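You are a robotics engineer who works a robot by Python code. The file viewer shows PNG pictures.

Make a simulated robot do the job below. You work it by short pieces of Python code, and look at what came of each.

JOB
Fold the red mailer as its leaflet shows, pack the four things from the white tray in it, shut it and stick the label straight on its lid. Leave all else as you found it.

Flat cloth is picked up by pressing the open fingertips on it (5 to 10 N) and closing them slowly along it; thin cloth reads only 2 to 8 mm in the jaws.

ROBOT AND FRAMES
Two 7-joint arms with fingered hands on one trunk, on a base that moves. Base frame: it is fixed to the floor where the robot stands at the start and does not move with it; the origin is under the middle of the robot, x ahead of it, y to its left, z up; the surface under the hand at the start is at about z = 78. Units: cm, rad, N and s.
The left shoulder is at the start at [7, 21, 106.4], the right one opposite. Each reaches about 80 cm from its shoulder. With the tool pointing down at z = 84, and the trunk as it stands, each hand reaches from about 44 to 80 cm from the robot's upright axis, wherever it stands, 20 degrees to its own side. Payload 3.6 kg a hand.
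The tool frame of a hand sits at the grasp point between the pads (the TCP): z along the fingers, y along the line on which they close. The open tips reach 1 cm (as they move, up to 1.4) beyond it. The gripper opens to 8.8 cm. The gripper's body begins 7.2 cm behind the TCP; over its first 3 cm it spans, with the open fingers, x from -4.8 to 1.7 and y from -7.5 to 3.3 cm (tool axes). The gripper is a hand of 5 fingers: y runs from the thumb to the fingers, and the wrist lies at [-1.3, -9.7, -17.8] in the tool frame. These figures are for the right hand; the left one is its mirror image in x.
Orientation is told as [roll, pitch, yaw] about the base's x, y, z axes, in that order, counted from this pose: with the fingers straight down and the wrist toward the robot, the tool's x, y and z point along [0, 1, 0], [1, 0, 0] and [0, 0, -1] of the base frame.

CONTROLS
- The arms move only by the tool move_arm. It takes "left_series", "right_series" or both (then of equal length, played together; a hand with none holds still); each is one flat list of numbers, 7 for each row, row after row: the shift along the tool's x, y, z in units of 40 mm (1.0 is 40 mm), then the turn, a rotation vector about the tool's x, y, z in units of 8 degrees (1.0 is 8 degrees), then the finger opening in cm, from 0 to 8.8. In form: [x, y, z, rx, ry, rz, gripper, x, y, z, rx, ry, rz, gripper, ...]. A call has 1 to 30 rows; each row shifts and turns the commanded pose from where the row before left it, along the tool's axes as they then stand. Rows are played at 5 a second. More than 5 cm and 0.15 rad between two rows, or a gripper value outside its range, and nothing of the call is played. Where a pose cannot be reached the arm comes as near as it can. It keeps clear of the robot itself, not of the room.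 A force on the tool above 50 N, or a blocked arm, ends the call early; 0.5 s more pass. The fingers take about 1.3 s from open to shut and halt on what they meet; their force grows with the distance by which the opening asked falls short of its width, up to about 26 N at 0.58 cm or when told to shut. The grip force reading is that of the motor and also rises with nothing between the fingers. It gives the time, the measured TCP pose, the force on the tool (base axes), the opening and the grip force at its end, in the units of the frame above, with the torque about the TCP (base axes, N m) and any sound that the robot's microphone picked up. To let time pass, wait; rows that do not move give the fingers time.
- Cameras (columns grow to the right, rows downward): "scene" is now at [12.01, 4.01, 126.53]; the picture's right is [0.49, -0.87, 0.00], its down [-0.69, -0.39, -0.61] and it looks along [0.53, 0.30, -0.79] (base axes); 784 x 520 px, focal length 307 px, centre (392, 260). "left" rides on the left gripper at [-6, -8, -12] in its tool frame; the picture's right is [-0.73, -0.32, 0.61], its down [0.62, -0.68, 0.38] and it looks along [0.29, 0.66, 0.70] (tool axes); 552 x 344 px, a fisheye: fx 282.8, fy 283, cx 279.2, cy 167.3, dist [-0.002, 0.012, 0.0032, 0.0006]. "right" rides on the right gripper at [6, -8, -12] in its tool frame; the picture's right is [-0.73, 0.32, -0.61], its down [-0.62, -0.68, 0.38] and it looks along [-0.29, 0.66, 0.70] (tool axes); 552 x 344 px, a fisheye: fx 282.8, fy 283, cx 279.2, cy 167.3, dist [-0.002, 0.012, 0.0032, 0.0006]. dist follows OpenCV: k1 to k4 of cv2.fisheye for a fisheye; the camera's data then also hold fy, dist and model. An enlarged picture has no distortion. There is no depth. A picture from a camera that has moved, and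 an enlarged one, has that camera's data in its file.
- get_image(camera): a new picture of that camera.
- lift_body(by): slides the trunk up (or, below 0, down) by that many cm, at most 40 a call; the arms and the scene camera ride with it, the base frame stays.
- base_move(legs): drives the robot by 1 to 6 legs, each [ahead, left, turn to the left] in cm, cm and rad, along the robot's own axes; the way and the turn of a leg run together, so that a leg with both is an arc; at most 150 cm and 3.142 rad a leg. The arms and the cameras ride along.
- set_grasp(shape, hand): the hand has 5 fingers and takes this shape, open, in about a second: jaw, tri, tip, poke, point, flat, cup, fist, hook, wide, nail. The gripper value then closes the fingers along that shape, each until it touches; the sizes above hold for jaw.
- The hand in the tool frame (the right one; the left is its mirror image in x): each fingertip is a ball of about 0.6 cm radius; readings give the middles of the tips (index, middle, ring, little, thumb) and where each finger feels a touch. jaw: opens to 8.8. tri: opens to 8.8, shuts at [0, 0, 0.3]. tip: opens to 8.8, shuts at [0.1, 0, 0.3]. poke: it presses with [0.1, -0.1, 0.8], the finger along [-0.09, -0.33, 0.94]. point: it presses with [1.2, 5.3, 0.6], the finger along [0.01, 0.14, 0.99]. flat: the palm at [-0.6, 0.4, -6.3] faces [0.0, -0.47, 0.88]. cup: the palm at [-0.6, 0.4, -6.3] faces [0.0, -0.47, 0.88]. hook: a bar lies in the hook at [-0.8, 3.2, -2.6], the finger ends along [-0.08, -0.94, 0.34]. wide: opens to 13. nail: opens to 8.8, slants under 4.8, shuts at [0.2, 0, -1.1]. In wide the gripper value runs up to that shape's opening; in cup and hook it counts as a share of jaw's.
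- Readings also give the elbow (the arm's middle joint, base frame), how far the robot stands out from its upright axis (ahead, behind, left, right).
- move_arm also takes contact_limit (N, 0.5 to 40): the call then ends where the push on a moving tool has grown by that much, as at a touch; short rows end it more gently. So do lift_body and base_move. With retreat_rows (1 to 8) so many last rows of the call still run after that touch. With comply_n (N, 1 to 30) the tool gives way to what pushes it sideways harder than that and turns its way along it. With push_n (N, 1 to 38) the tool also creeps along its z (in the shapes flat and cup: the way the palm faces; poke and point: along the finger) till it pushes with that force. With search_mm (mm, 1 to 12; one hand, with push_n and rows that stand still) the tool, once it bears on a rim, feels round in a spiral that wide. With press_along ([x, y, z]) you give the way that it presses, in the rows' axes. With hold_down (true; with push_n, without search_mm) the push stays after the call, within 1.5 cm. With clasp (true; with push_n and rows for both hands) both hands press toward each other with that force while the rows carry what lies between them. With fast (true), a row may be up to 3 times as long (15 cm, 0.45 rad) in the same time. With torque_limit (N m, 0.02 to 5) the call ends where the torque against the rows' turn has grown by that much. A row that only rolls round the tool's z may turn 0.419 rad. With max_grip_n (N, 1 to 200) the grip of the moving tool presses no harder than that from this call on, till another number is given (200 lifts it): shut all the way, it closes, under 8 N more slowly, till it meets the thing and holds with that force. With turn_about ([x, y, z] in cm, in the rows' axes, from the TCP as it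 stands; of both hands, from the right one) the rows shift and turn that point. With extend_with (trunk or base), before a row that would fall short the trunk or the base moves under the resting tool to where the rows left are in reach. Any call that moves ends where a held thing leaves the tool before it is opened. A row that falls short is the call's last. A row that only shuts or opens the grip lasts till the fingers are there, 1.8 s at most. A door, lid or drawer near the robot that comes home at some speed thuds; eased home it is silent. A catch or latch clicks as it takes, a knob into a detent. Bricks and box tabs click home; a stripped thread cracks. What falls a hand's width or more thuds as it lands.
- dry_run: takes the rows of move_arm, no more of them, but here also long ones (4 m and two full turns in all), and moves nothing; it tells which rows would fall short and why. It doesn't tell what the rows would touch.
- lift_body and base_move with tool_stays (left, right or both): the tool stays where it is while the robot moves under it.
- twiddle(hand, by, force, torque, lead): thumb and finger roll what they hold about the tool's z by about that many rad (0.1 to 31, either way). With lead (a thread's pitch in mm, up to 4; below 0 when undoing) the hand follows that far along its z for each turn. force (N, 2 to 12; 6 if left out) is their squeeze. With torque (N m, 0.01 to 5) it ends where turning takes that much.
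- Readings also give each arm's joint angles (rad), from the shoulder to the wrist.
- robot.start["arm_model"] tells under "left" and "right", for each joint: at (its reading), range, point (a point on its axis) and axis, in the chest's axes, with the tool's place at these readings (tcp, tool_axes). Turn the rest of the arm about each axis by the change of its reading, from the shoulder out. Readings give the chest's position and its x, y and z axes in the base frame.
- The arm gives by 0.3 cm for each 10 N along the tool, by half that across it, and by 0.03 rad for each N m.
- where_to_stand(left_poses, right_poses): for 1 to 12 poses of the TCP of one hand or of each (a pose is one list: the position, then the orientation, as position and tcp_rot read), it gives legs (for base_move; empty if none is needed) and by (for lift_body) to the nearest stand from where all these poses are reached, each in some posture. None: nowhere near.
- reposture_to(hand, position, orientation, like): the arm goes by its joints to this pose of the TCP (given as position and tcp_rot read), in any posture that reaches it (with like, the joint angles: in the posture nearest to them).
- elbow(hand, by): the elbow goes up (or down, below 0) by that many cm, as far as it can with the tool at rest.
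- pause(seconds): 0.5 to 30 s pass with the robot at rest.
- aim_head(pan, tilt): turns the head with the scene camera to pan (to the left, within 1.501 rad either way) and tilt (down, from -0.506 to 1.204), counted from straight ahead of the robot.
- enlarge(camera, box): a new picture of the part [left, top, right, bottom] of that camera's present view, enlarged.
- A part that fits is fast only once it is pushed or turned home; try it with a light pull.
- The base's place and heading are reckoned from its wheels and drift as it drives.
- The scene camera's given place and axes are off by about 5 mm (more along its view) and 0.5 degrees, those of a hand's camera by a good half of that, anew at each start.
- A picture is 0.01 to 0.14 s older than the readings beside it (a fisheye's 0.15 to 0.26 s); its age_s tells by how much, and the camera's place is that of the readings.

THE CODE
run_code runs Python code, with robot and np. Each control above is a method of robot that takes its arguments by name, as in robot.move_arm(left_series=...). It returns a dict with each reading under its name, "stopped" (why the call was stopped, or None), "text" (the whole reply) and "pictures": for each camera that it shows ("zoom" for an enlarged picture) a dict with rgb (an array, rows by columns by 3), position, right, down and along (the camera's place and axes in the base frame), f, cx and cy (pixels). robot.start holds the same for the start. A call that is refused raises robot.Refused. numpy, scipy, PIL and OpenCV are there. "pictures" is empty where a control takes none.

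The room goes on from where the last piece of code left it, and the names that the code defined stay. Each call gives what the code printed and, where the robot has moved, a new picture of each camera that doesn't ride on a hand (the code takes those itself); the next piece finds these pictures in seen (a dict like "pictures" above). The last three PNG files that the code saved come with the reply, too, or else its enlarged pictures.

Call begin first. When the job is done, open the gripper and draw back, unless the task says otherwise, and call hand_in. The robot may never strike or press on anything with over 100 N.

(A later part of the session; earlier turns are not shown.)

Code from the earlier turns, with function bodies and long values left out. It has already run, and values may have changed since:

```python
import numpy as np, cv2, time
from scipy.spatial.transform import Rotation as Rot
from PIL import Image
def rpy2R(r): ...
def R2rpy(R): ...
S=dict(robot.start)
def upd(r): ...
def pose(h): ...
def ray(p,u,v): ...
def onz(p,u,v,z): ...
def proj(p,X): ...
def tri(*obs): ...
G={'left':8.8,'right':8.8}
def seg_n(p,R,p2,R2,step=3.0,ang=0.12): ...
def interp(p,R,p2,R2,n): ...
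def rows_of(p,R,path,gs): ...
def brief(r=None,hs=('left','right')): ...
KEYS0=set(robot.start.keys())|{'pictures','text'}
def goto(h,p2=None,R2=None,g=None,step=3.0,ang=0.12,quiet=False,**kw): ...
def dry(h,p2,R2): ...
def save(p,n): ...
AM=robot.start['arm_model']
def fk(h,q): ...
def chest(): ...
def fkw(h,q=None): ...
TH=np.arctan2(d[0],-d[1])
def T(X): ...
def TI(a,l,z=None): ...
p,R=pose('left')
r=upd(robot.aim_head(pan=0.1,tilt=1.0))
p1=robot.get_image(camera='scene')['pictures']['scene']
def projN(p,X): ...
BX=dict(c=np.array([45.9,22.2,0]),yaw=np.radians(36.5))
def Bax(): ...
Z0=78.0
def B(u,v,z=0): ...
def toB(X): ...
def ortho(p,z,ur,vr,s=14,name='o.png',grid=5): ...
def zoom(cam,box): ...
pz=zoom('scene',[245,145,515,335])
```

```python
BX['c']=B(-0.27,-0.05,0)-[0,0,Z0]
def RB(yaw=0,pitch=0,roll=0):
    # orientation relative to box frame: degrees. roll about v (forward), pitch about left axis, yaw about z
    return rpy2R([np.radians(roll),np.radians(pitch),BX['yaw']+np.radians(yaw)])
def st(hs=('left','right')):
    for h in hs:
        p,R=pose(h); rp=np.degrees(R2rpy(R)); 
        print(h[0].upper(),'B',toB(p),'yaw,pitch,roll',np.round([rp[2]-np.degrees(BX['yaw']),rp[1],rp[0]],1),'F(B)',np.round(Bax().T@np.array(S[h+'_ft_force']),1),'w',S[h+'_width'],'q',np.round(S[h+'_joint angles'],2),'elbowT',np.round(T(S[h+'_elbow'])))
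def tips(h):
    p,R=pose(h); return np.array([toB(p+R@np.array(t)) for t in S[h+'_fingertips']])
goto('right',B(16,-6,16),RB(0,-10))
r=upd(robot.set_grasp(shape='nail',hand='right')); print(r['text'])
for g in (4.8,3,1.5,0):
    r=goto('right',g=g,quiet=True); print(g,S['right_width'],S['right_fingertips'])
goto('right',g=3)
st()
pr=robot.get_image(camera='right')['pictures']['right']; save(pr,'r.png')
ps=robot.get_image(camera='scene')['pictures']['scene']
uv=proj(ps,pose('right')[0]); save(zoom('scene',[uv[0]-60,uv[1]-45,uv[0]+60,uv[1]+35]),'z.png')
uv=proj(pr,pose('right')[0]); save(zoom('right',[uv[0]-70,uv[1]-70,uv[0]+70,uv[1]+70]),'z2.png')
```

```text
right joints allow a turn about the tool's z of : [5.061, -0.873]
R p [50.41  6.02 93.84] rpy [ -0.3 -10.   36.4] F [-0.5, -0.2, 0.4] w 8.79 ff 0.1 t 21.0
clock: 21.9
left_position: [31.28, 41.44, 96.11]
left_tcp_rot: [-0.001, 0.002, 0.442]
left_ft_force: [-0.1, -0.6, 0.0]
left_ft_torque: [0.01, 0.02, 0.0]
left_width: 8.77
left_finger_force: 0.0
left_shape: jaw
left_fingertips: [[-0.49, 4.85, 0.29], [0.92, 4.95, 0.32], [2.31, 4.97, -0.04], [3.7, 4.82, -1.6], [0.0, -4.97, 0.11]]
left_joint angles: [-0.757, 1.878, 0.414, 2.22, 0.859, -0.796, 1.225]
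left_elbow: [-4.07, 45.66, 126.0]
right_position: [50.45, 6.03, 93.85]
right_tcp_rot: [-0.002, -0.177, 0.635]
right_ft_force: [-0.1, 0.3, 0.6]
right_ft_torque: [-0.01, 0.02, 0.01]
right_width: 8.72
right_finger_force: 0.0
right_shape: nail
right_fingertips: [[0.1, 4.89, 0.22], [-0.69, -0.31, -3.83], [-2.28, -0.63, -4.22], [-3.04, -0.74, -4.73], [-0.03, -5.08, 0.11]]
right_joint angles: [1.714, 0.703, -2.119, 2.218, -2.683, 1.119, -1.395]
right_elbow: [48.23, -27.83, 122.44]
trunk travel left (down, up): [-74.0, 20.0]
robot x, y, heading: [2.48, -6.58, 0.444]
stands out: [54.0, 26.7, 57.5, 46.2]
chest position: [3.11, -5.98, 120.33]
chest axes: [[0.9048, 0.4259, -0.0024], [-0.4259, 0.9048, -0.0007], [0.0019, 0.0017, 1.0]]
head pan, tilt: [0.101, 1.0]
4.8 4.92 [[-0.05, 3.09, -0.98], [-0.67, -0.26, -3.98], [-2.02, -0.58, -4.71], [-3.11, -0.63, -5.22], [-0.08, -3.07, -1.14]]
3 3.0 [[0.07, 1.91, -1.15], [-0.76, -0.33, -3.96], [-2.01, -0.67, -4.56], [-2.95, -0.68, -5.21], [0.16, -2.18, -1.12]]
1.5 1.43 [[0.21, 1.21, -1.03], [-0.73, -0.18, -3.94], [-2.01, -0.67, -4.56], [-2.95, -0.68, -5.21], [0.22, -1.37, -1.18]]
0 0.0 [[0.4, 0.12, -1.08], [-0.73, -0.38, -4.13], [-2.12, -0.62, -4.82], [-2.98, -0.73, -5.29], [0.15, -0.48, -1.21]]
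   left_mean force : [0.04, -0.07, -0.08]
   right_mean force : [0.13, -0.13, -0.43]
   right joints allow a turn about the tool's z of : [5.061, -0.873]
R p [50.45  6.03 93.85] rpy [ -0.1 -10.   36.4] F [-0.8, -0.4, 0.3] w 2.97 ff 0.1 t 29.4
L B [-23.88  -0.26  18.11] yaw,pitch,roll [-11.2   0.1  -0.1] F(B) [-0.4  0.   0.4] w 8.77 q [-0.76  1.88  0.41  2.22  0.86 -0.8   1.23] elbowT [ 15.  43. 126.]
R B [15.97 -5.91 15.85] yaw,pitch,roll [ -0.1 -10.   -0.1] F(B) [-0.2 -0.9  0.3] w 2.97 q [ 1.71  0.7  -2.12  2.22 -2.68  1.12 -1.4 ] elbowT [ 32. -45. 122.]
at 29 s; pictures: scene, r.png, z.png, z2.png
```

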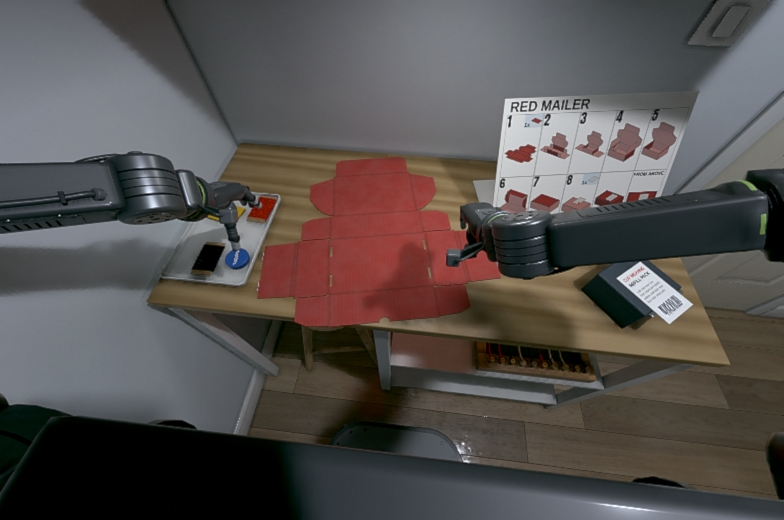

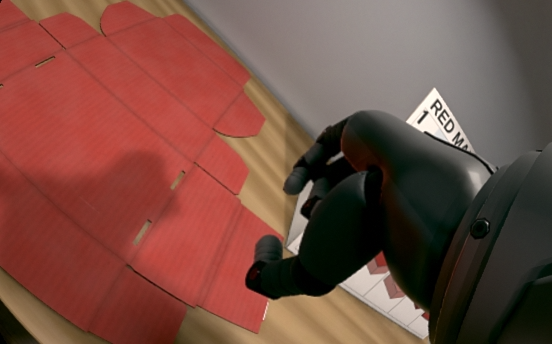

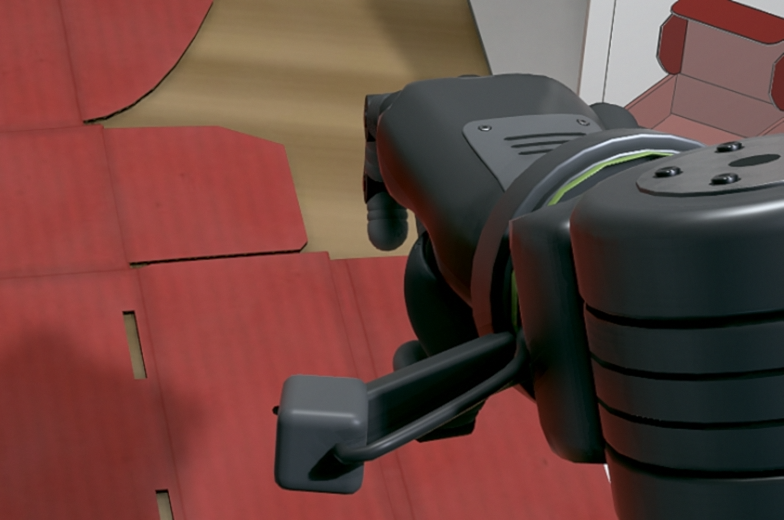

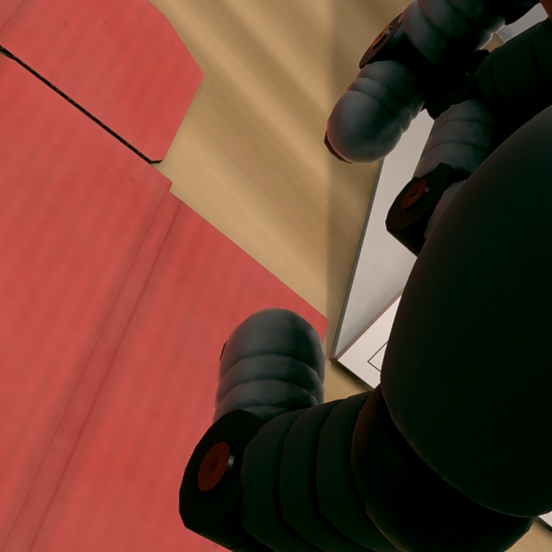

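```python
Rv=RB(80,0,0)
Rv=Rot.from_rotvec(Bax()[:,0]*np.radians(-35)).as_matrix()@Rv
dry('right',B(2,-10,26),Rv)
goto('right',B(2,-10,26),Rv,g=3); st(('right',))
ps=robot.get_image(camera='scene')['pictures']['scene']
uv=proj(ps,pose('right')[0]); pz=zoom('scene',[uv[0]-50,uv[1]-45,uv[0]+50,uv[1]+22])
print(np.array([pz['along'],pz['right'],pz['down']])@pose('right')[1], (pose('right')[0]-pz['position'])@pose('right')[1])
```

```text
right hand would fall short: row 10, 11, 12, 13, 14 (row 10: joint 7 at its end (1 is at the shoulder); short by 0.9 cm and 0.087 rad; another posture of the arm reaches the last pose; with extend_with the robot looks for a place from which the rows are in reach)
right fingertips at the last pose, as now bent (base frame): [[38.3, 16.9, 104.9], [41.4, 16.0, 107.1], [42.9, 16.5, 106.9], [43.8, 16.9, 106.8], [40.3, 13.1, 105.3]]
   right hand out of reach, approached as far as the arm can : row 10 (row 10: joint 7 at its end (1 is at the shoulder); short by 0.9 cm and 0.087 rad)
   right joints allow a turn about the tool's z of : [2.443, 0.0]
R p [ 42.63  11.74 100.68] rpy [20.5  6.4 89.6] F [-1.1, -0.1, -0.1] w 2.94 ff 0.0 t 32.2
R B [ 6.73 -8.8  22.68] yaw,pitch,roll [53.1  6.4 20.5] F(B) [-0.6 -0.9 -0.1] w 2.94 q [ 1.36  0.63 -1.39  1.83 -1.43  1.1  -3.  ] elbowT [ 33. -43. 115.]
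[[-0.71  0.37  0.59]
 [-0.52 -0.85 -0.09]
 [ 0.47 -0.38  0.8 ]] [-40.14  16.39  25.19]
at 32 s; pictures: scene, 053_zoom.png
```

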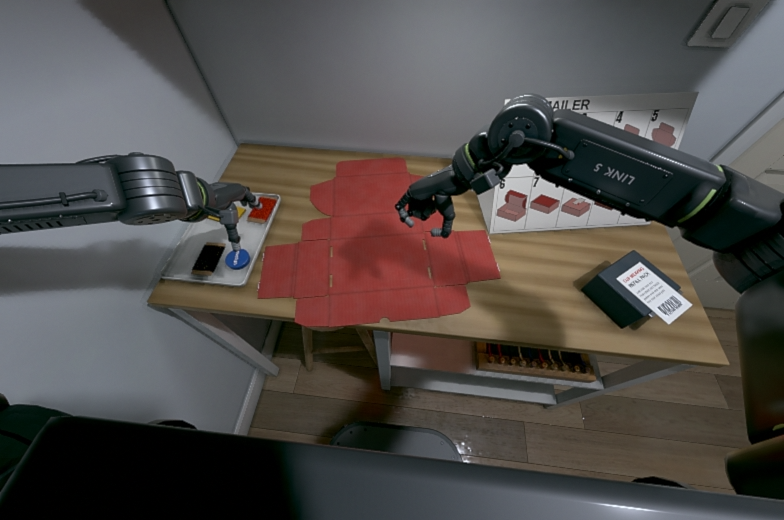

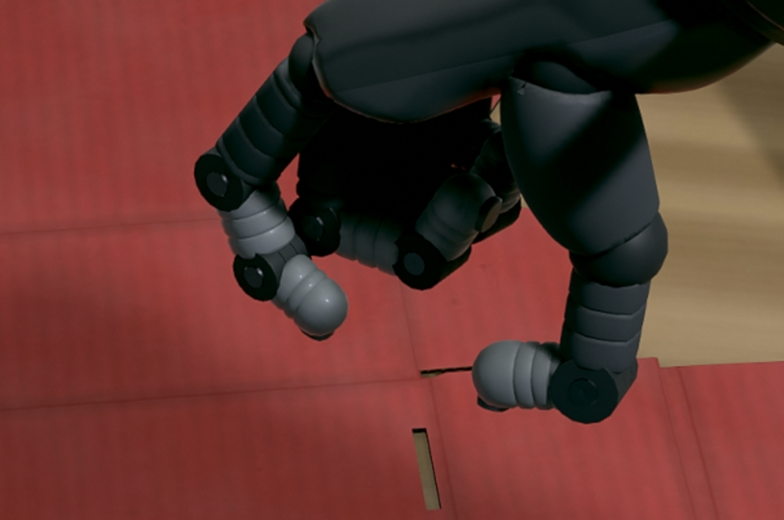

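```python
def _rv(a,th):
    K=np.array([[0,-a[2],a[1]],[a[2],0,-a[0]],[-a[1],a[0],0]]); return np.eye(3)+np.sin(th)*K+(1-np.cos(th))*K@K
_M={h:dict(ax=np.array([np.array(a)/np.linalg.norm(a) for a in AM[h]['axis']]),pt=np.array(AM[h]['point']),at=np.array(AM[h]['at']),tcp=np.array(AM[h]['tcp']),TA=np.array(AM[h]['tool_axes']).T,rg=np.array(AM[h]['range'])) for h in AM}
def fk(h,q):
    m=_M[h]; R=np.eye(3); t=np.zeros(3); pts=np.zeros((7,3)); axs=np.zeros((7,3))
    for i in range(7):
        c=m['pt'][i]; pts[i]=R@c+t; axs[i]=R@m['ax'][i]; Ri=_rv(m['ax'][i],q[i]-m['at'][i]); t=t+R@(c-Ri@c); R=R@Ri
    return R@m['tcp']+t,R@m['TA'],pts,axs
def ik(h,pw,Rw,q0,ch=None,it=80,null=0.15):
    c,C=chest() if ch is None else ch
    p=C.T@(np.array(pw)-c); R=C.T@Rw; q=np.array(q0,float); rg=_M[h]['rg']; mid=rg.mean(1); hw=(rg[:,1]-rg[:,0])/2
    for k in range(it):
        pp,RR,pts,axs=fk(h,q); e=np.r_[(p-pp)/30,cv2.Rodrigues(R@RR.T)[0].ravel()]
        J=np.vstack([np.cross(axs,pp-pts).T/30,axs.T])
        W=np.ones(7)
        for _ in range(2):
            Jw=J*W; Ji=(Jw.T@np.linalg.inv(Jw@Jw.T+1e-3*np.eye(6)))
            x=(q-mid)/hw; dq=W*(Ji@e)+(null if k<it-12 else 0)*W*((np.eye(7)-Ji@Jw)@(-x**5))
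            hit=((q+dq>rg[:,1])&(dq>0))|((q+dq<rg[:,0])&(dq<0))
            if not (hit&(W>0.5)).any(): break
            W[hit]=0.05
        n=np.abs(dq).max(); q=np.clip(q+dq*min(1,0.4/max(n,1e-9)),rg[:,0],rg[:,1])
    pp,RR,pts,axs=fk(h,q); err=np.linalg.norm(p-pp)+30*np.linalg.norm(cv2.Rodrigues(R@RR.T)[0])
    return q,err,np.minimum(q-rg[:,0],rg[:,1]-q).min(),c+C@pts[3]
def iks(h,pw,Rw,n=14,ch=None,show=True):
    rng=np.random.default_rng(0); rg=_M[h]['rg']; out=[]
    for i in range(n):
        q0=S[h+'_joint angles'] if i==0 else rng.uniform(rg[:,0],rg[:,1])*0.8
        q,e,m,el=ik(h,pw,Rw,q0,ch)
        if e<0.5 and not any(np.abs(q-o[0]).max()<0.5 for o in out): out.append((q,m,el,i))
    if show:
        for q,m,el,i in out: print('   ',q,'margin %.2f'%m,'elbowT',np.round(T(el)),'(cur)' if i==0 else '')
        if not out: print('    none')
    return out
t=time.time()
for h,sg in(('right',1),('left',-1)):
  for nm,P,R in (('front',B(5*sg,-12,1),RB(0)),('side',B(25*sg,0,1),RB(90*sg)),('base',B(5*sg,0,1),RB(45*sg)),('ear',B(16*sg,12,1),RB(90*sg)),('top',B(12*sg,0,14),RB(90*sg))):
    print(h,nm); iks(h,P,R)
print(time.time()-t)
```

```text
right front
    [ 1.36  0.26 -2.2   1.95 -2.76  1.23 -1.15] margin 0.11 elbowT [ 37. -33. 113.] (cur)
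    [-0.08 -0.05 -0.59  1.95 -0.31 -1.3   0.35] margin 0.11 elbowT [  7. -25.  90.] 
right side
    [ 1.19  0.48 -1.68  0.8  -0.91  1.13  1.41] margin 0.29 elbowT [ 34. -39. 109.] 
    [ 1.39 -0.22  2.26  0.8  -1.51 -1.41 -2.47] margin 0.00 elbowT [ 37. -23. 113.] 
    [ 1.41 -0.2   2.32  0.8   1.58  1.39  0.67] margin 0.03 elbowT [ 37. -23. 113.] 
    [ 1.06  0.47 -1.34  0.8   1.93 -1.23 -1.66] margin 0.18 elbowT [ 33. -39. 107.] 
right base
    [ 1.41  0.27 -2.14  1.41 -2.07  0.34 -2.56] margin 0.42 elbowT [ 37. -33. 114.] (cur)
    [ 1.23  0.35 -1.85  1.41  1.06 -0.52  0.35] margin 0.72 elbowT [ 35. -35. 110.] 
    [ 1.59  0.11 -2.46  1.41  0.7  -0.14  1.24] margin 0.10 elbowT [ 38. -29. 119.] 
    [ 0.52  0.13 -0.71  1.41 -2.51  1.11  2.8 ] margin 0.20 elbowT [ 24. -30.  95.] 
    [ 0.79  0.33 -1.19  1.41  0.86 -0.88 -0.04] margin 0.54 elbowT [ 29. -35. 100.] 
right ear
    none
right top
    [ 1.48  0.47 -1.77  1.3  -0.97  0.98  1.95] margin 0.43 elbowT [ 36. -39. 117.] 
    [ 1.3   0.48 -1.47  1.3   1.91 -1.14 -1.1 ] margin 0.28 elbowT [ 35. -39. 113.] 
left front
    [-0.29 -0.09 -0.35  2.14 -0.46 -1.3   0.45] margin 0.11 elbowT [ 1. 10. 90.] 
    [ 1.47  0.4  -2.4   2.14 -2.74  1.38 -0.73] margin 0.03 elbowT [ 35.  25. 115.] 
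    [-0.23  0.05 -0.43  2.14  2.72  1.37 -2.55] margin 0.05 elbowT [ 2. 14. 90.] 
left side
    [ 1.02  1.11 -1.58  1.39 -0.96  0.84  1.62] margin 0.57 elbowT [ 20.  40. 112.] 
    [ 1.55 -0.    2.4   1.39 -1.47 -1.36 -2.84] margin 0.05 elbowT [ 37.  16. 118.] 
    [ 0.54  1.02 -0.83  1.39  1.79 -1.09 -1.39] margin 0.33 elbowT [ 17.  39. 106.] 
left base
    [ 1.04  0.8  -1.64  1.75  0.65 -0.67  0.74] margin 0.75 elbowT [ 27.  34. 108.] 
    [ 0.16  0.17 -0.22  1.75 -2.72  1.26  2.81] margin 0.14 elbowT [14. 19. 91.] 
    [ 1.09  0.8  -1.71  1.75 -2.5   0.64 -2.35] margin 0.36 elbowT [ 27.  34. 109.] 
    [ 0.36  0.56 -0.68  1.75  0.6  -1.03  0.09] margin 0.38 elbowT [18. 29. 96.] 
left ear
    [ 1.26 -0.02  1.99  0.6  -1.15 -1.41 -2.18] margin 0.01 elbowT [ 36.  17. 110.] 
    [ 1.08  0.54 -1.35  0.6  -1.08  1.13  1.54] margin 0.29 elbowT [ 31.  28. 108.] 
    [ 0.99  0.5  -1.03  0.6   1.78 -1.21 -1.57] margin 0.21 elbowT [ 31.  27. 106.] 
left top
    [-1.14  2.34  0.58  1.74  2.69 -0.52 -1.37] margin 0.01 elbowT [ 28.  35. 128.] (cur)
    [ 1.42  1.03 -1.71  1.74 -1.19  0.85  2.25] margin 0.57 elbowT [ 24.  39. 117.] 
    [ 2.   -0.31  2.56  1.74 -1.56 -1.26 -2.65] margin 0.01 elbowT [ 35.   7. 131.] 
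    [-1.07  2.43  0.44  1.74 -0.18  0.48  1.56] margin 0.08 elbowT [ 29.  33. 130.] 
    [ 1.07  1.01 -1.24  1.74  1.76 -1.03 -0.82] margin 0.38 elbowT [ 23.  39. 112.] 
4.328165292739868
at 32 s; pictures: none, as the robot has not moved
```

```python
QN={'right':[1.23,0.35,-1.85,1.41,1.06,-0.52,0.35],'left':[1.04,0.8,-1.64,1.75,0.65,-0.67,0.74]}
def repost(h,P,R,like=None):
    q,e,m,el=ik(h,P,R,QN[h] if like is None else like); print('target q',q,round(e,2),round(m,2),T(el))
    q0=np.array(S[h+'_joint angles'])
    r=upd(robot.reposture_to(hand=h,position=[float(x) for x in P],orientation=[float(x) for x in R2rpy(R)],like=[float(x) for x in q])); brief(r,(h,)); return r
def jpath(h,q1):
    q0=np.array(S[h+'_joint angles'])
    for s in np.linspace(0,1,9):
        p,R,pts=fkw(h,q0+(np.array(q1)-q0)*s); print('  tcpT',np.round(T(p)),'elbT',np.round(T(pts[3])),'wristT',np.round(T(pts[5])))
goto('right',B(14,-12,26),RB(40,-20))
PR,RR=B(14,-10,26),RB(40,-25)
jpath('right',ik('right',PR,RR,QN['right'])[0])
PL,RL=B(-18,-4,26),RB(-35,-25)
jpath('left',ik('left',PL,RL,QN['left'])[0])
```

```text
right joints allow a turn about the tool's z of : [0.349, -0.175]
R p [ 44.38   4.01 103.89] rpy [  0.4 -20.2  76.7] F [-0.3, 0.2, 0.1] w 2.94 ff 0.1 t 33.9
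  tcpT [ 42. -15. 104.] elbT [ 22. -55. 116.] wristT [ 34. -28. 117.]
  tcpT [ 37. -11. 107.] elbT [ 22. -55. 116.] wristT [ 34. -28. 117.]
  tcpT [ 35.  -8. 113.] elbT [ 22. -55. 116.] wristT [ 34. -28. 117.]
  tcpT [ 37.  -8. 118.] elbT [ 22. -55. 116.] wristT [ 34. -28. 117.]
  tcpT [ 41.  -9. 120.] elbT [ 22. -55. 116.] wristT [ 34. -28. 117.]
  tcpT [ 46. -11. 119.] elbT [ 22. -55. 116.] wristT [ 34. -28. 117.]
  tcpT [ 48. -13. 114.] elbT [ 22. -54. 115.] wristT [ 35. -28. 116.]
  tcpT [ 48. -14. 109.] elbT [ 22. -54. 115.] wristT [ 35. -28. 116.]
  tcpT [ 44. -14. 104.] elbT [ 22. -54. 115.] wristT [ 35. -28. 116.]
  tcpT [45. 25. 96.] elbT [ 16.  43. 126.] wristT [ 36.  26. 114.]
  tcpT [45. 26. 98.] elbT [ 14.  43. 127.] wristT [ 34.  27. 115.]
  tcpT [45. 27. 99.] elbT [ 12.  44. 127.] wristT [ 33.  28. 115.]
  tcpT [ 44.  27. 100.] elbT [ 10.  44. 127.] wristT [ 32.  28. 116.]
  tcpT [ 44.  26. 100.] elbT [  8.  44. 126.] wristT [ 31.  29. 116.]
  tcpT [ 44.  25. 101.] elbT [  7.  45. 125.] wristT [ 30.  28. 116.]
  tcpT [ 43.  23. 102.] elbT [  7.  45. 123.] wristT [ 30.  28. 116.]
  tcpT [ 43.  21. 103.] elbT [  7.  45. 122.] wristT [ 29.  27. 116.]
  tcpT [ 43.  18. 104.] elbT [  7.  45. 121.] wristT [ 29.  26. 116.]
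at 34 s; pictures: scene
```

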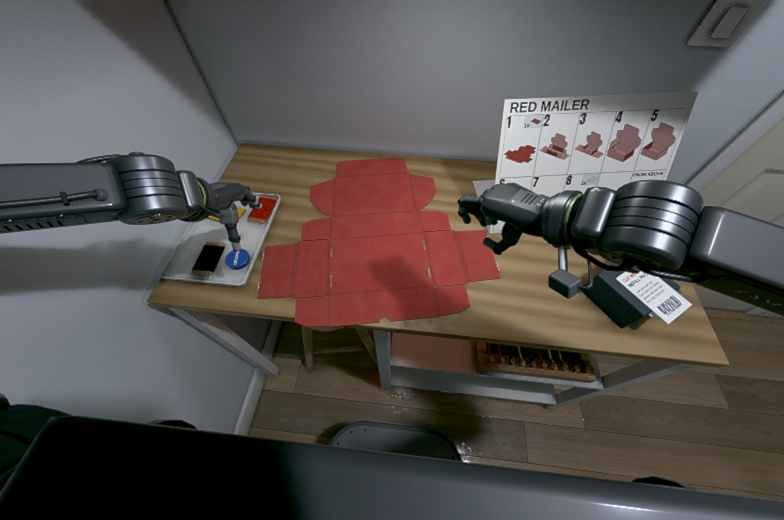

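```python
pz=zoom('scene',[200,340,320,440])
ps=seen['scene']
for uv in((244,430),(262,378)): print(T(onz(ps,*uv,0)))
for uv in((234,425),(254,372)): print(T(onz(ps,*uv,9)))
```

```text
[14.64 53.73  0.  ]
[34.61 53.29  0.  ]
[15.67 54.24  9.  ]
[35.08 53.54  9.  ]
at 34 s; pictures: 057_zoom.png
```

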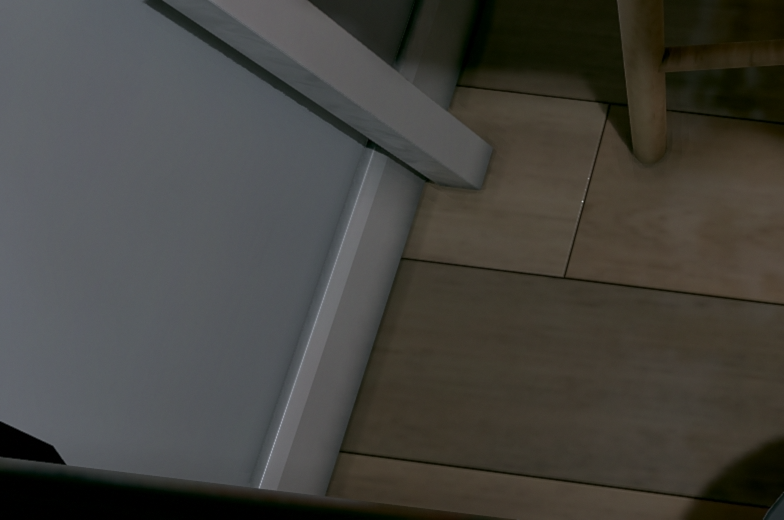

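```python
r=upd(robot.base_move(legs=[[0.0,-3.0,0.0]])); print(T(list(S['robot x, y, heading'][:2])+[0]))
repost('right',B(15,-10,26),RB(40,-25))
repost('left',B(-15,-4,26),RB(-35,-25))
st()
```

```text
[ 0.25 -9.88  0.  ]
target q [ 1.2   1.06 -1.33  2.36  0.82 -0.66  0.64] 0.0 0.15 [ 24.23 -56.09 114.68]
R p [ 46.6    4.33 103.95] rpy [  0.1 -25.2  76.3] F [0.1, 0.9, -0.4] w 2.94 ff 0.1 t 38.8
target q [ 1.03  1.63 -1.23  2.45  0.61 -0.52  0.96] 0.0 0.06 [  7.77  41.94 120.91]
L p [ 33.54  32.19 103.89] rpy [  0.2 -24.9   1.7] F [0.0, 0.7, -0.7] w 8.77 ff 0.1 t 41.7
L B [-15.11  -3.94  25.89] yaw,pitch,roll [-34.8 -24.9   0.2] F(B) [-0.6  0.4 -0.7] w 8.77 q [ 0.73  1.64 -0.93  2.46  0.6  -0.53  0.99] elbowT [  8.  42. 121.]
R B [ 15.05 -10.02  25.96] yaw,pitch,roll [ 39.9 -25.2   0. ] F(B) [-0.2 -0.3  0.7] w 2.94 q [ 1.18  1.06 -1.3   2.37  0.84 -0.67  0.62] elbowT [ 24. -56. 114.]
at 42 s; pictures: scene
```

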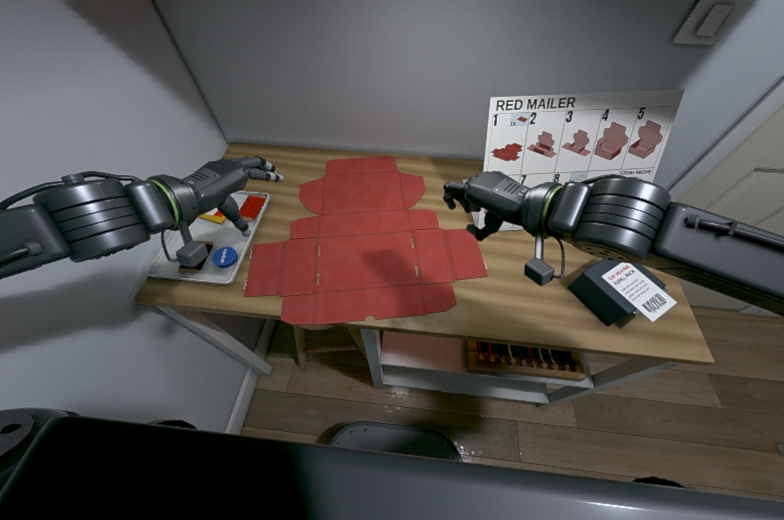

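```python
def mir(P,s): return [(s*u,v) for u,v in P]
PAN={'base':(None,None,None,[(-12,-7.65),(12,-7.65),(12,7.65),(-12,7.65)]),
 'F':('base',(0,-7.65),(-1,0),[(-11.75,-7.65),(-11.75,-15.15),(11.75,-15.15),(11.75,-7.65)]),
 'K':('base',(0,7.65),(1,0),[(-11.75,7.65),(-11.75,15.05),(11.75,15.05),(11.75,7.65)]),
 'lid':('K',(0,15.05),(1,0),[(-10.9,15.05),(-10.9,29.95),(10.9,29.95),(10.9,15.05)]),
 'tuck':('lid',(0,29.95),(1,0),[(-10.4,29.95),(-10.4,35.3),(-9.9,36.3),(-8.8,36.75),(8.8,36.75),(9.9,36.3),(10.4,35.3),(10.4,29.95)])}
for s,n in((1,'R'),(-1,'L')):
    PAN['eF'+n]=('F',(s*11.75,0),(0,-s),mir([(11.75,-7.9),(18.9,-7.9),(18.9,-13.4),(16.4,-14.7),(11.75,-15.0)],s))
    PAN['eK'+n]=('K',(s*11.75,0),(0,-s),mir([(11.75,7.9),(18.9,7.9),(18.9,13.25),(16.4,14.5),(11.75,14.8)],s))
    PAN['o'+n]=('base',(s*12,0),(0,-s),mir([(12,-7.75),(19.55,-7.75),(19.55,7.75),(12,7.75)],s))
    PAN['s'+n]=('o'+n,(s*19.55,0),(0,-s),mir([(19.55,-7.35),(20.25,-7.35),(20.25,7.35),(19.55,7.35)],s))
    PAN['i'+n]=('s'+n,(s*20.25,0),(0,-s),mir([(20.25,-7.35),(27.5,-7.05),(27.5,7.05),(20.25,7.35)],s))
    PAN['d'+n]=('lid',(s*10.9,0),(0,-s),mir([(10.9,15.25),(13,16),(15.3,18.2),(17.45,21.5),(17.45,27),(10.9,29.15)],s))
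ANG={k:0. for k in PAN}
TK=0.1
def PT(k,A=None):
    A=ANG if A is None else A
    par,pt,ax,_=PAN[k]
    if par is None: return np.eye(3),np.array([0,0,TK])
    R,t=PT(par,A); Ri=_rv(np.array([*ax,0.]),np.radians(A[k])); c=np.array([*pt,0.])
    return R@Ri,t+R@(c-Ri@c)
def PP(k,u,v,n=0,**A):
    R,t=PT(k,{**ANG,**A}); return R@np.array([u,v,n])+t
def overlay(p,name='ov.png',keys=None,**A):
    im=np.ascontiguousarray(p['rgb']).copy()
    for k in (keys or PAN):
        P=np.array([B(*PP(k,u,v,**A)) for u,v in PAN[k][3]]); P=np.vstack([P,P[:1]])
        Q=np.vstack([np.linspace(P[i],P[i+1],8) for i in range(len(P)-1)])
        cv2.polylines(im,[np.round((projN(p,Q)-0.5)*8).astype(np.int32)],False,(0,255,255),1,cv2.LINE_AA,3)
    if name: Image.fromarray(im).save(name)
    return im
def pic(cam='scene'): return robot.get_image(camera=cam)['pictures'][cam]
def zoomB(cam,c,half,asp=0.66):
    p=pic(cam); X=B(*c); uv=proj(p,X); d=np.linalg.norm(X-p['position']); w=half/d*p['f']; Hh,Ww=p['rgb'].shape[:2]
    if cam!='scene': asp=1
    return zoom(cam,[max(0,uv[0]-w),max(0,uv[1]-w*asp),min(Ww,uv[0]+w),min(Hh,uv[1]+w*asp)])
pz=zoomB('scene',(0,4,0),34); overlay(pz)
ortho(pz,0.15,(-32,32),(-20,20),s=15);
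```

```text
at 42 s; pictures: ov.png, o.png
```

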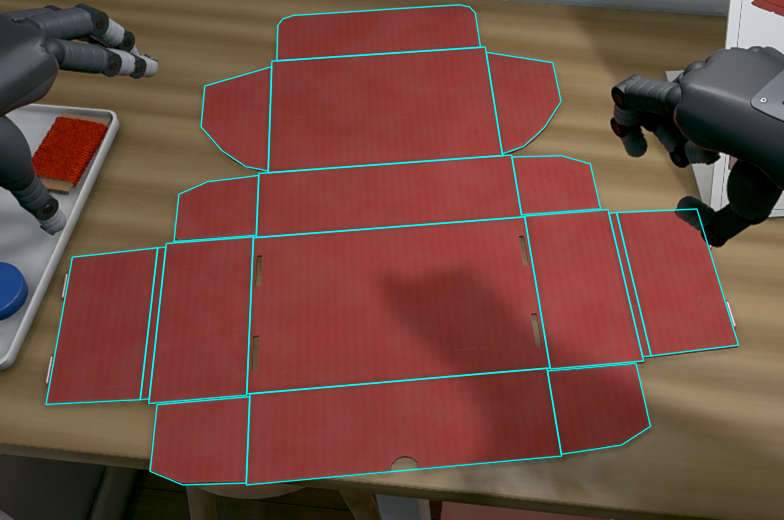

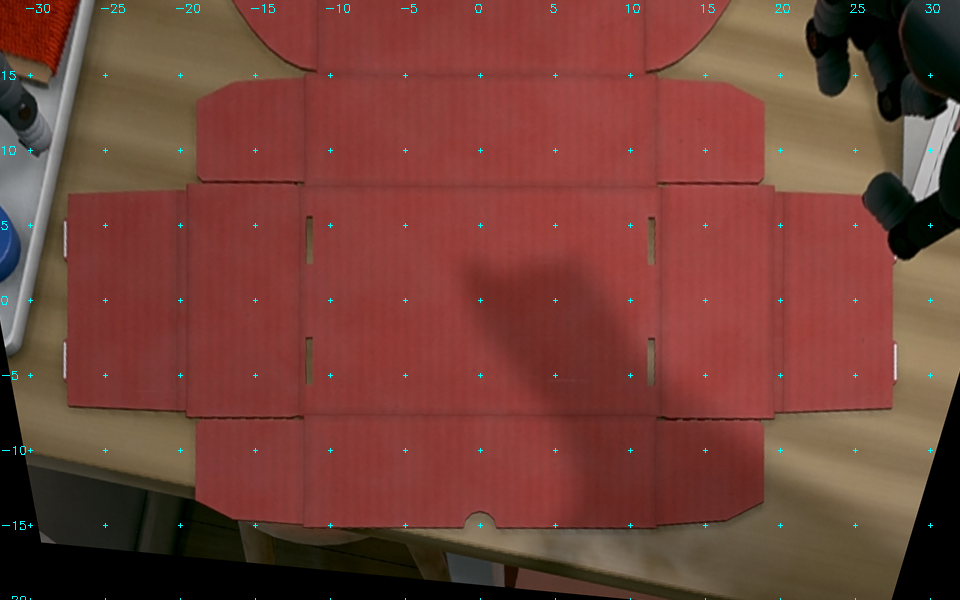

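```python
def gb(h,c=None,R=None,**kw):
    return goto(h,None if c is None else B(*c),R,**kw)
gb('left',(-6,3.5,4),RB(-60,0),g=1.5,quiet=True); st(('left',)); print(S['left_fingertips'])
r=gb('left',(-6,3.5,0),step=0.25,contact_limit=3); st(('left',)); print(tips('left'))
```

```text
L B [-5.71  3.25  4.05] yaw,pitch,roll [-60.3  -0.1  -0.4] F(B) [-0.5  0.3  0.4] w 1.42 q [ 0.86  0.84 -1.22  1.62  1.22 -0.75 -0.18] elbowT [ 24.  33. 106.]
[[-0.54, 1.34, 0.28], [0.86, 1.35, 0.4], [2.27, 1.35, -0.01], [3.54, 1.65, -0.98], [-0.02, -1.48, 0.25]]
STOPPED: stopped in row 14 (left hand): the force on the tool changed by as much as was asked; the commanded pose now lies on the row's line, as far along as the tool got
   left joints allow a turn about the tool's z of : [1.222, -1.222]
   stopped in row 14 (left hand) : the force on the tool changed by as much as was asked; the commanded pose now lies on the row's line, as far along as the tool got
L p [45.04 29.38 79.38] rpy [ -0.3  -0.1 -23.7] F [-0.2, -0.2, 0.4] w 1.41 ff 0.0 t 47.5
L B [-6.01  3.63  1.38] yaw,pitch,roll [-60.2  -0.1  -0.3] F(B) [ 0.  -0.3  0.4] w 1.41 q [ 0.83  0.81 -1.23  1.54  1.23 -0.7  -0.24] elbowT [ 24.  32. 105.]
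[[-4.58  3.83  1.1 ]
 [-5.27  5.04  0.98]
 [-5.97  6.27  1.38]
 [-6.34  7.53  2.34]
 [-7.19  2.92  1.08]]
at 47 s; pictures: scene
```

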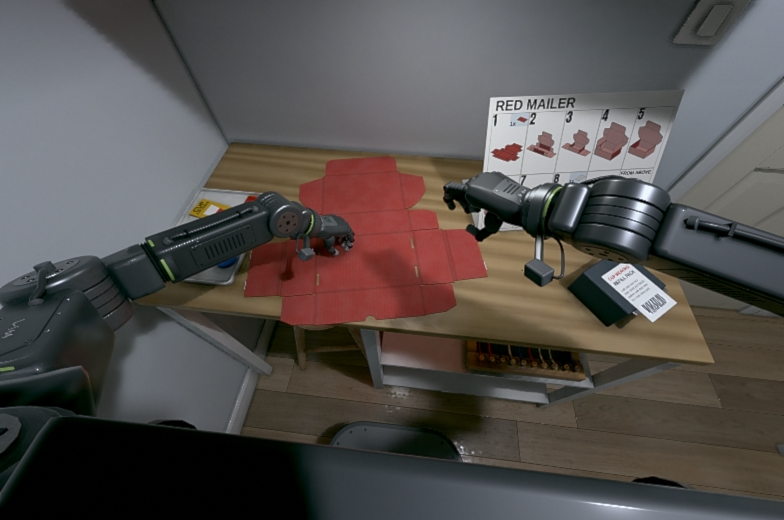

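```python
def still(h,n=3,**kw):
    r=upd(robot.move_arm(**{h+'_series':[0,0,0,0,0,0,G[h]]*n},**kw)); return r
def extra(r):
    for k in r:
        if k not in KEYS0 and 'joints allow' not in k and not k.startswith('stopped'): print('   ',k,':',r[k])
    if r.get('stopped'): print('   STOP:',r['stopped'][:150])
def brief(r=None,hs=('left','right')):
    if r is not None: extra(r)
    st(hs)
def tcp_for(h,i,c,R):
    return B(*c)-R@np.array(S[h+'_fingertips'][i])
def gt(h,i,c,R=None,**kw):
    R=pose(h)[1] if R is None else R
    return goto(h,tcp_for(h,i,c,R),R,**kw)
def follow(h,path,gs=None,quiet=False,step=3.0,ang=0.12,**kw):
    p,R=pose(h); full=[];gg=[]; a,Ra=p,R
    for j,(p2,R2) in enumerate(path):
        seg=interp(a,Ra,p2,R2,seg_n(a,Ra,p2,R2,step,ang)); full+=seg; a,Ra=p2,R2
        if gs is not None: G[h]=gs[j]
        gg+=[G[h]]*len(seg)
    while full:
        ch,full=full[:30],full[30:]; g,gg=gg[:30],gg[30:]
        r=upd(robot.move_arm(**{h+'_series':rows_of(p,R,ch,g)},**kw)); p,R=ch[-1]
        if r['stopped']: break
    if not quiet or r['stopped']: brief(r,(h,))
    return r
r=still('left',6,push_n=10,hold_down=True); brief(r,('left',)); print(tips('left'))
goto('right',g=4.5,quiet=True)
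Rr=RB(10,-4)
gt('right',4,(8,-16.3,4),Rr)
gt('right',4,(8,-16.3,1.8),Rr)
r=gt('right',4,(8,-16.3,0.3),Rr,step=0.15,contact_limit=2.5); print(tips('right'))
save(zoomB('right',(8,-15.5,0),4),'z.png')
```

```text
left_mean force : [-0.96, 0.49, 8.92]
    left_still pressing with : 10
    left_touch : [[-0.76, 1.38, 0.97], [0.62, 1.13, 1.02], None, None, [-0.28, -1.71, 1.0]]
    right_mean force : [-0.03, 0.06, -0.03]
L B [-5.94  3.54  1.36] yaw,pitch,roll [-60.4  -0.3  -0.2] F(B) [ 0.1 -0.2  8.1] w 1.71 q [ 0.82  0.81 -1.23  1.53  1.24 -0.7  -0.25] elbowT [ 24.  32. 105.]
[[-4.56  3.73  1.09]
 [-5.18  4.94  1.05]
 [-5.89  6.18  1.37]
 [-6.26  7.43  2.34]
 [-7.14  2.8   1.21]]
    left_still pressing with : 10
    left_touch : [None, None, None, None, [-0.28, -1.73, 1.04]]
R B [  7.65 -13.47   3.17] yaw,pitch,roll [ 9.9 -4.2 -0.3] F(B) [ 0.1  0.7 -0.4] w 4.41 q [ 0.7   0.51 -1.47  2.07  0.08 -1.33  1.19] elbowT [ 26. -43.  99.]
    left_still pressing with : 10
    left_touch : [None, None, None, None, [-0.28, -1.74, 1.09]]
R B [  7.44 -13.31   0.89] yaw,pitch,roll [ 9.8 -3.8  0.2] F(B) [-0.6  0.6  0.4] w 4.41 q [ 0.67  0.5  -1.48  2.    0.05 -1.26  1.2 ] elbowT [ 25. -43.  98.]
    left_still pressing with : 10
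    left_touch : [None, None, None, None, [-0.29, -1.85, 0.96]]
    right_touch : [None, None, None, None, [-0.32, -2.47, -0.32]]
   STOP: stopped in row 9 (right hand): the force on the tool changed by as much as was asked; the commanded pose now lies on the row's line, as far along as t
R B [  7.67 -13.38  -0.22] yaw,pitch,roll [10.1 -3.9  0.3] F(B) [-0.3 -1.3  0.4] w 4.41 q [ 0.65  0.5  -1.48  1.97  0.04 -1.23  1.2 ] elbowT [ 25. -43.  98.]
[[  7.17 -10.68   1.  ]
 [  8.45 -13.78   3.7 ]
 [  9.97 -13.94   4.33]
 [ 10.81 -13.9    4.91]
 [  8.15 -16.28   0.7 ]]
at 57 s; pictures: scene, z.png
```

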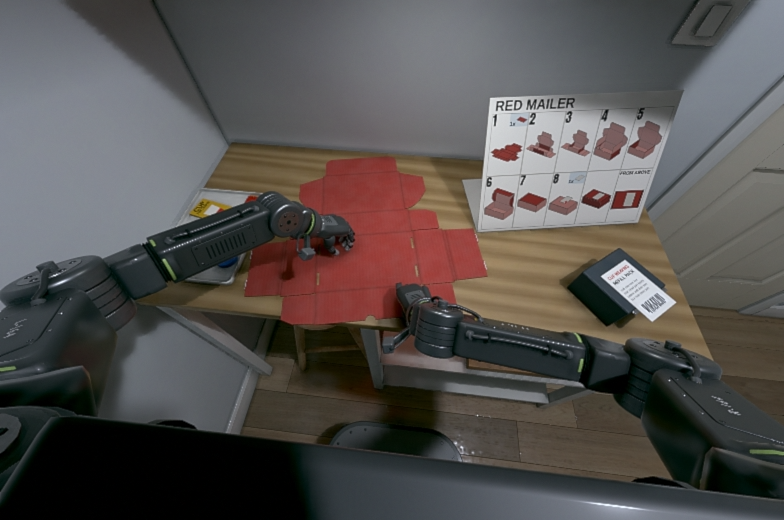

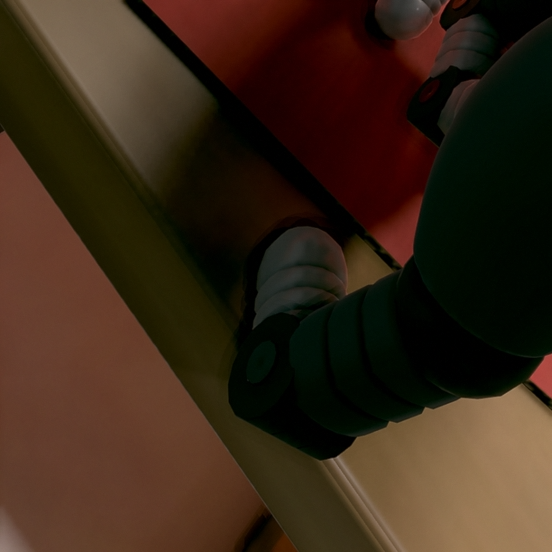

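```python
p,R=pose('right')
r=goto('right',p+Bax()@np.array([0,1.6,0]),step=0.2,push_n=2); print(tips('right'))
save(zoomB('right',(8,-14.5,0),5),'z.png')
save(zoomB('scene',(0,-5,0),24),'z2.png')
```

```text
left_still pressing with : 10
    left_touch : [None, None, None, None, [-0.22, -1.69, 0.99]]
    right_touch : [None, None, None, None, [-0.13, -2.61, -0.46]]
R B [  7.64 -11.72  -0.16] yaw,pitch,roll [10.1 -3.8  0.2] F(B) [-0.4 -2.9  2.2] w 4.55 q [ 0.67  0.48 -1.47  1.93  0.07 -1.2   1.18] elbowT [ 25. -42.  98.]
[[  7.14  -9.03   1.05]
 [  8.41 -12.12   3.76]
 [  9.92 -12.28   4.4 ]
 [ 10.76 -12.24   4.98]
 [  8.09 -14.72   0.7 ]]
at 60 s; pictures: scene, z.png, z2.png
```

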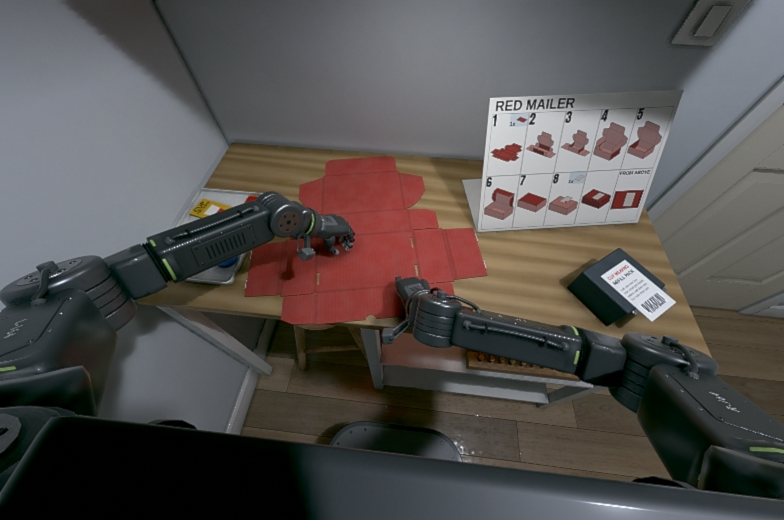

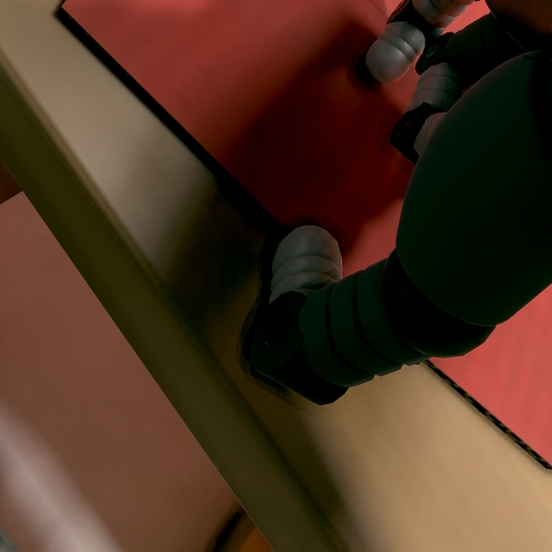

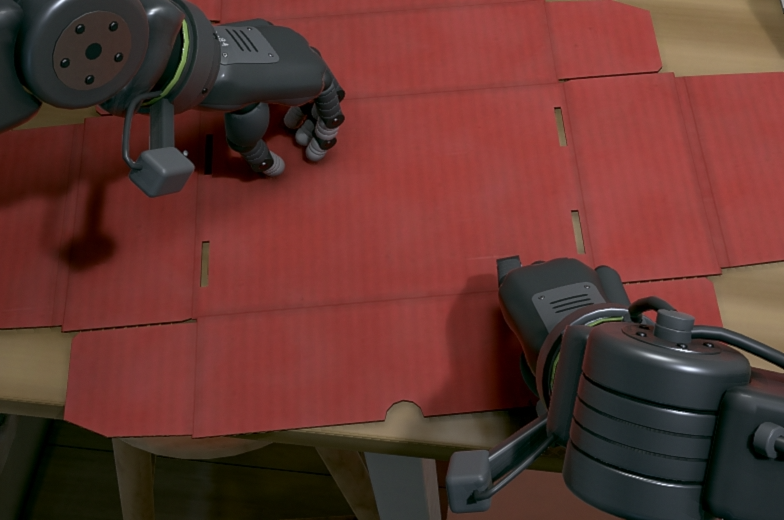

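```python
p,R=pose('right')
r=goto('right',p+Bax()@np.array([0,0.1,1.0]),step=0.25); print(tips('right'))
save(zoomB('right',(8,-14.5,0.5),5),'z.png')
pz=zoomB('scene',(0,0,0),32); overlay(pz)
```

```text
left_still pressing with : 10
    left_touch : [None, None, None, None, [-0.26, -1.77, 0.98]]
R B [  7.63 -11.57   0.79] yaw,pitch,roll [10.1 -3.8  0.3] F(B) [0.2 0.1 0.7] w 4.49 q [ 0.68  0.49 -1.46  1.95  0.08 -1.22  1.18] elbowT [ 26. -42.  99.]
[[  7.13  -8.87   2.  ]
 [  8.41 -11.96   4.71]
 [  9.92 -12.12   5.34]
 [ 10.76 -12.08   5.92]
 [  8.21 -14.41   1.71]]
at 62 s; pictures: scene, z.png, ov.png
```

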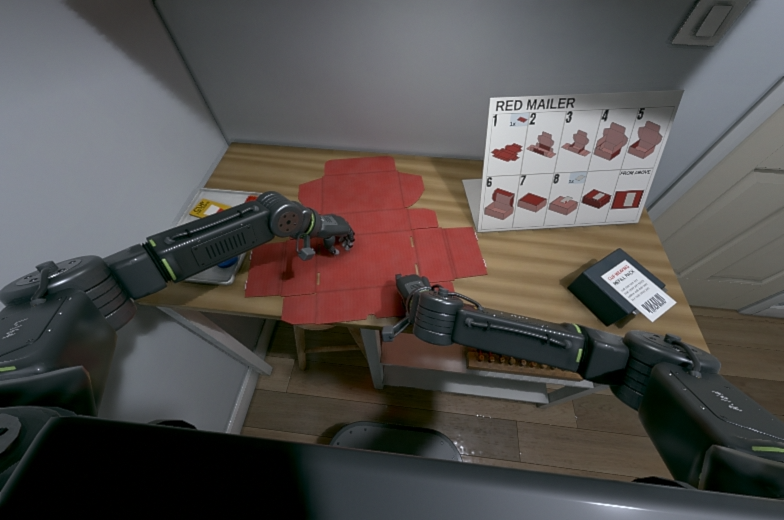

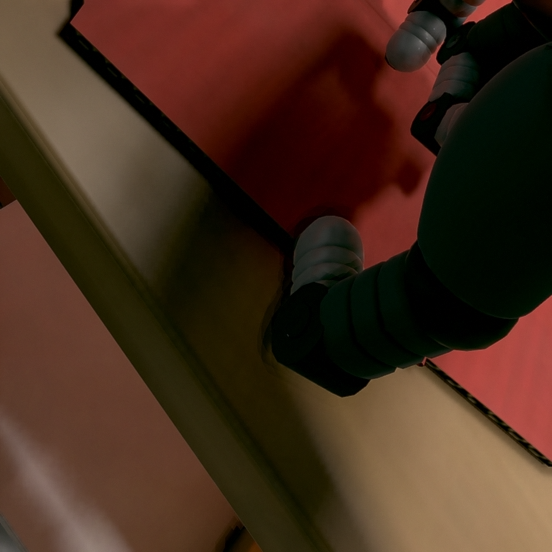

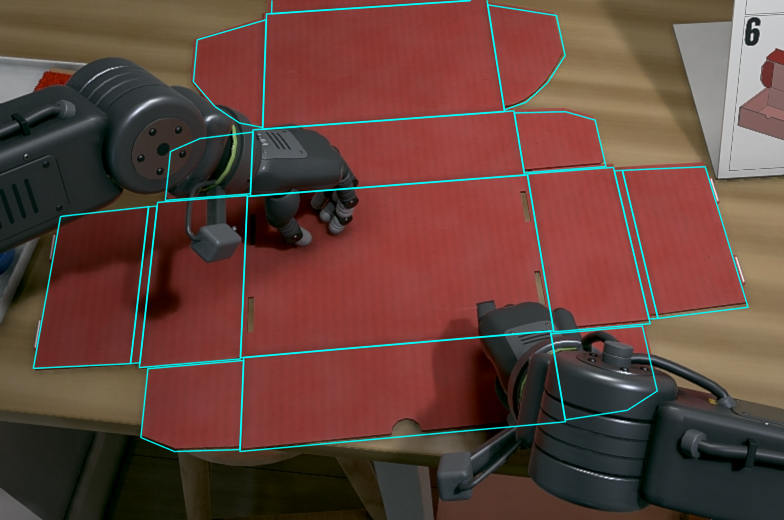

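```python
pr=zoomB('right',(4,-11,0),9); 
im=ortho(pr,0.15,(-4,16),(-19,-4),s=40,name='o1.png',grid=1)
pl=zoomB('left',(6,-12,0),9); save(pl,'z.png')
ortho(zoomB('scene',(3,-11,0),13),0.15,(-4,16),(-19,-4),s=40,name='o2.png',grid=1);
```

```text
at 62 s; pictures: o1.png, z.png, o2.png
```

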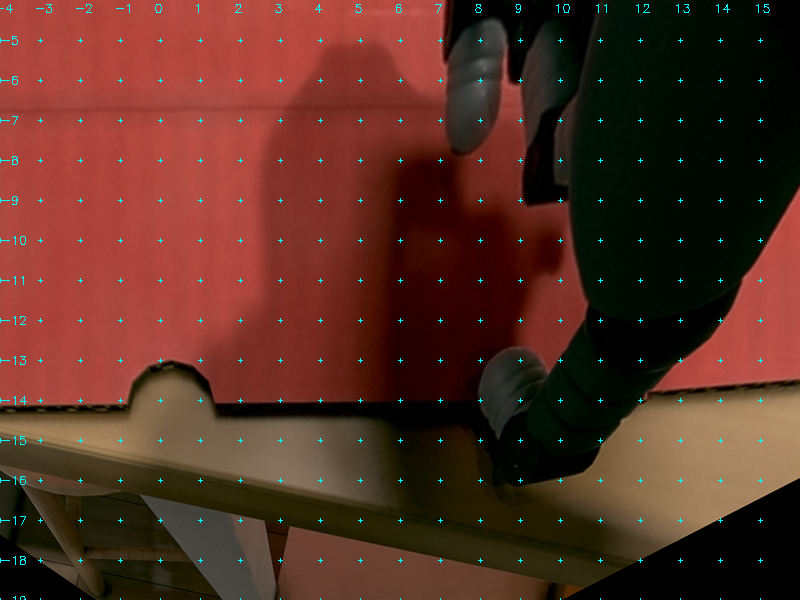

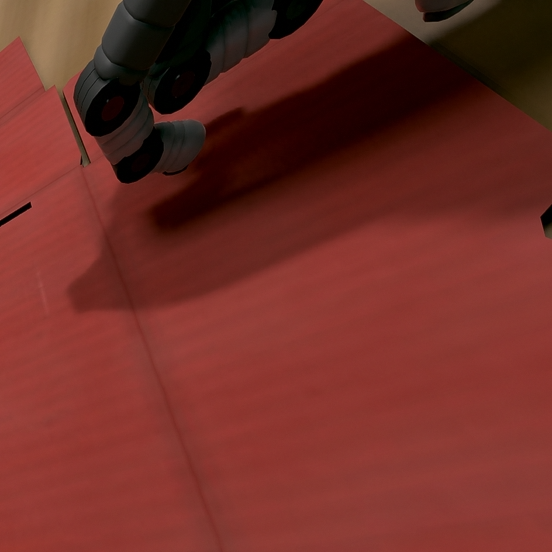

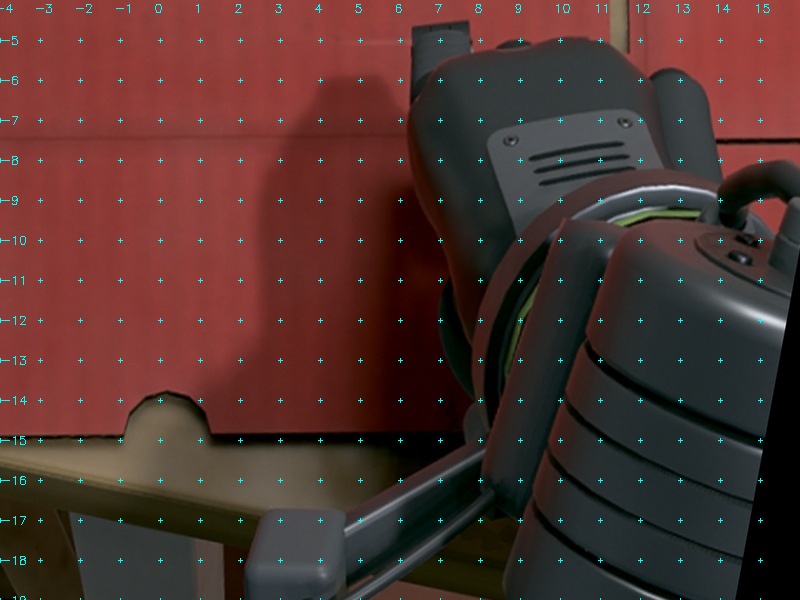

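```python
gb('right',(6,-3,5),RB(10,0))
ims=[]
for g in (4.5,6,7.5,2):
    goto('right',g=g,quiet=True)
    pz=zoomB('left',(6,-3,6.5),6.5); im=np.ascontiguousarray(pz['rgb']).copy()
    for t in tips('right')[[0,4]]:
        uv=proj(pz,B(*t)); cv2.drawMarker(im,(int(uv[0]),int(uv[1])),(0,255,0),cv2.MARKER_CROSS,8,1)
    a=proj(pz,B(6,-8,4));b=proj(pz,B(6,2,4)); cv2.line(im,tuple(int(x) for x in a),tuple(int(x) for x in b),(0,255,255),1)
    ims.append(im); print(g,S['right_fingertips'][0],S['right_fingertips'][4])
Image.fromarray(np.vstack([np.hstack(ims[:2]),np.hstack(ims[2:])])).save('z.png')
```

```text
left_still pressing with : 10
    left_touch : [[-0.79, 1.37, 1.0], None, None, None, [-0.29, -1.66, 0.94]]
R B [ 5.79 -2.99  4.97] yaw,pitch,roll [10.3 -0.2 -0.5] F(B) [-0.   0.1 -0.2] w 4.49 q [ 0.87  0.32 -1.37  1.7   0.37 -1.24  1.01] elbowT [ 31. -37. 101.]
4.5 [0.03, 2.82, -1.03] [-0.06, -2.83, -1.11]
6 [0.01, 3.63, -0.33] [0.07, -3.74, -0.4]
7.5 [-0.02, 4.39, 0.24] [0.02, -4.45, 0.13]
2 [0.15, 1.6, -0.99] [0.21, -1.58, -1.06]
at 68 s; pictures: scene, z.png
```

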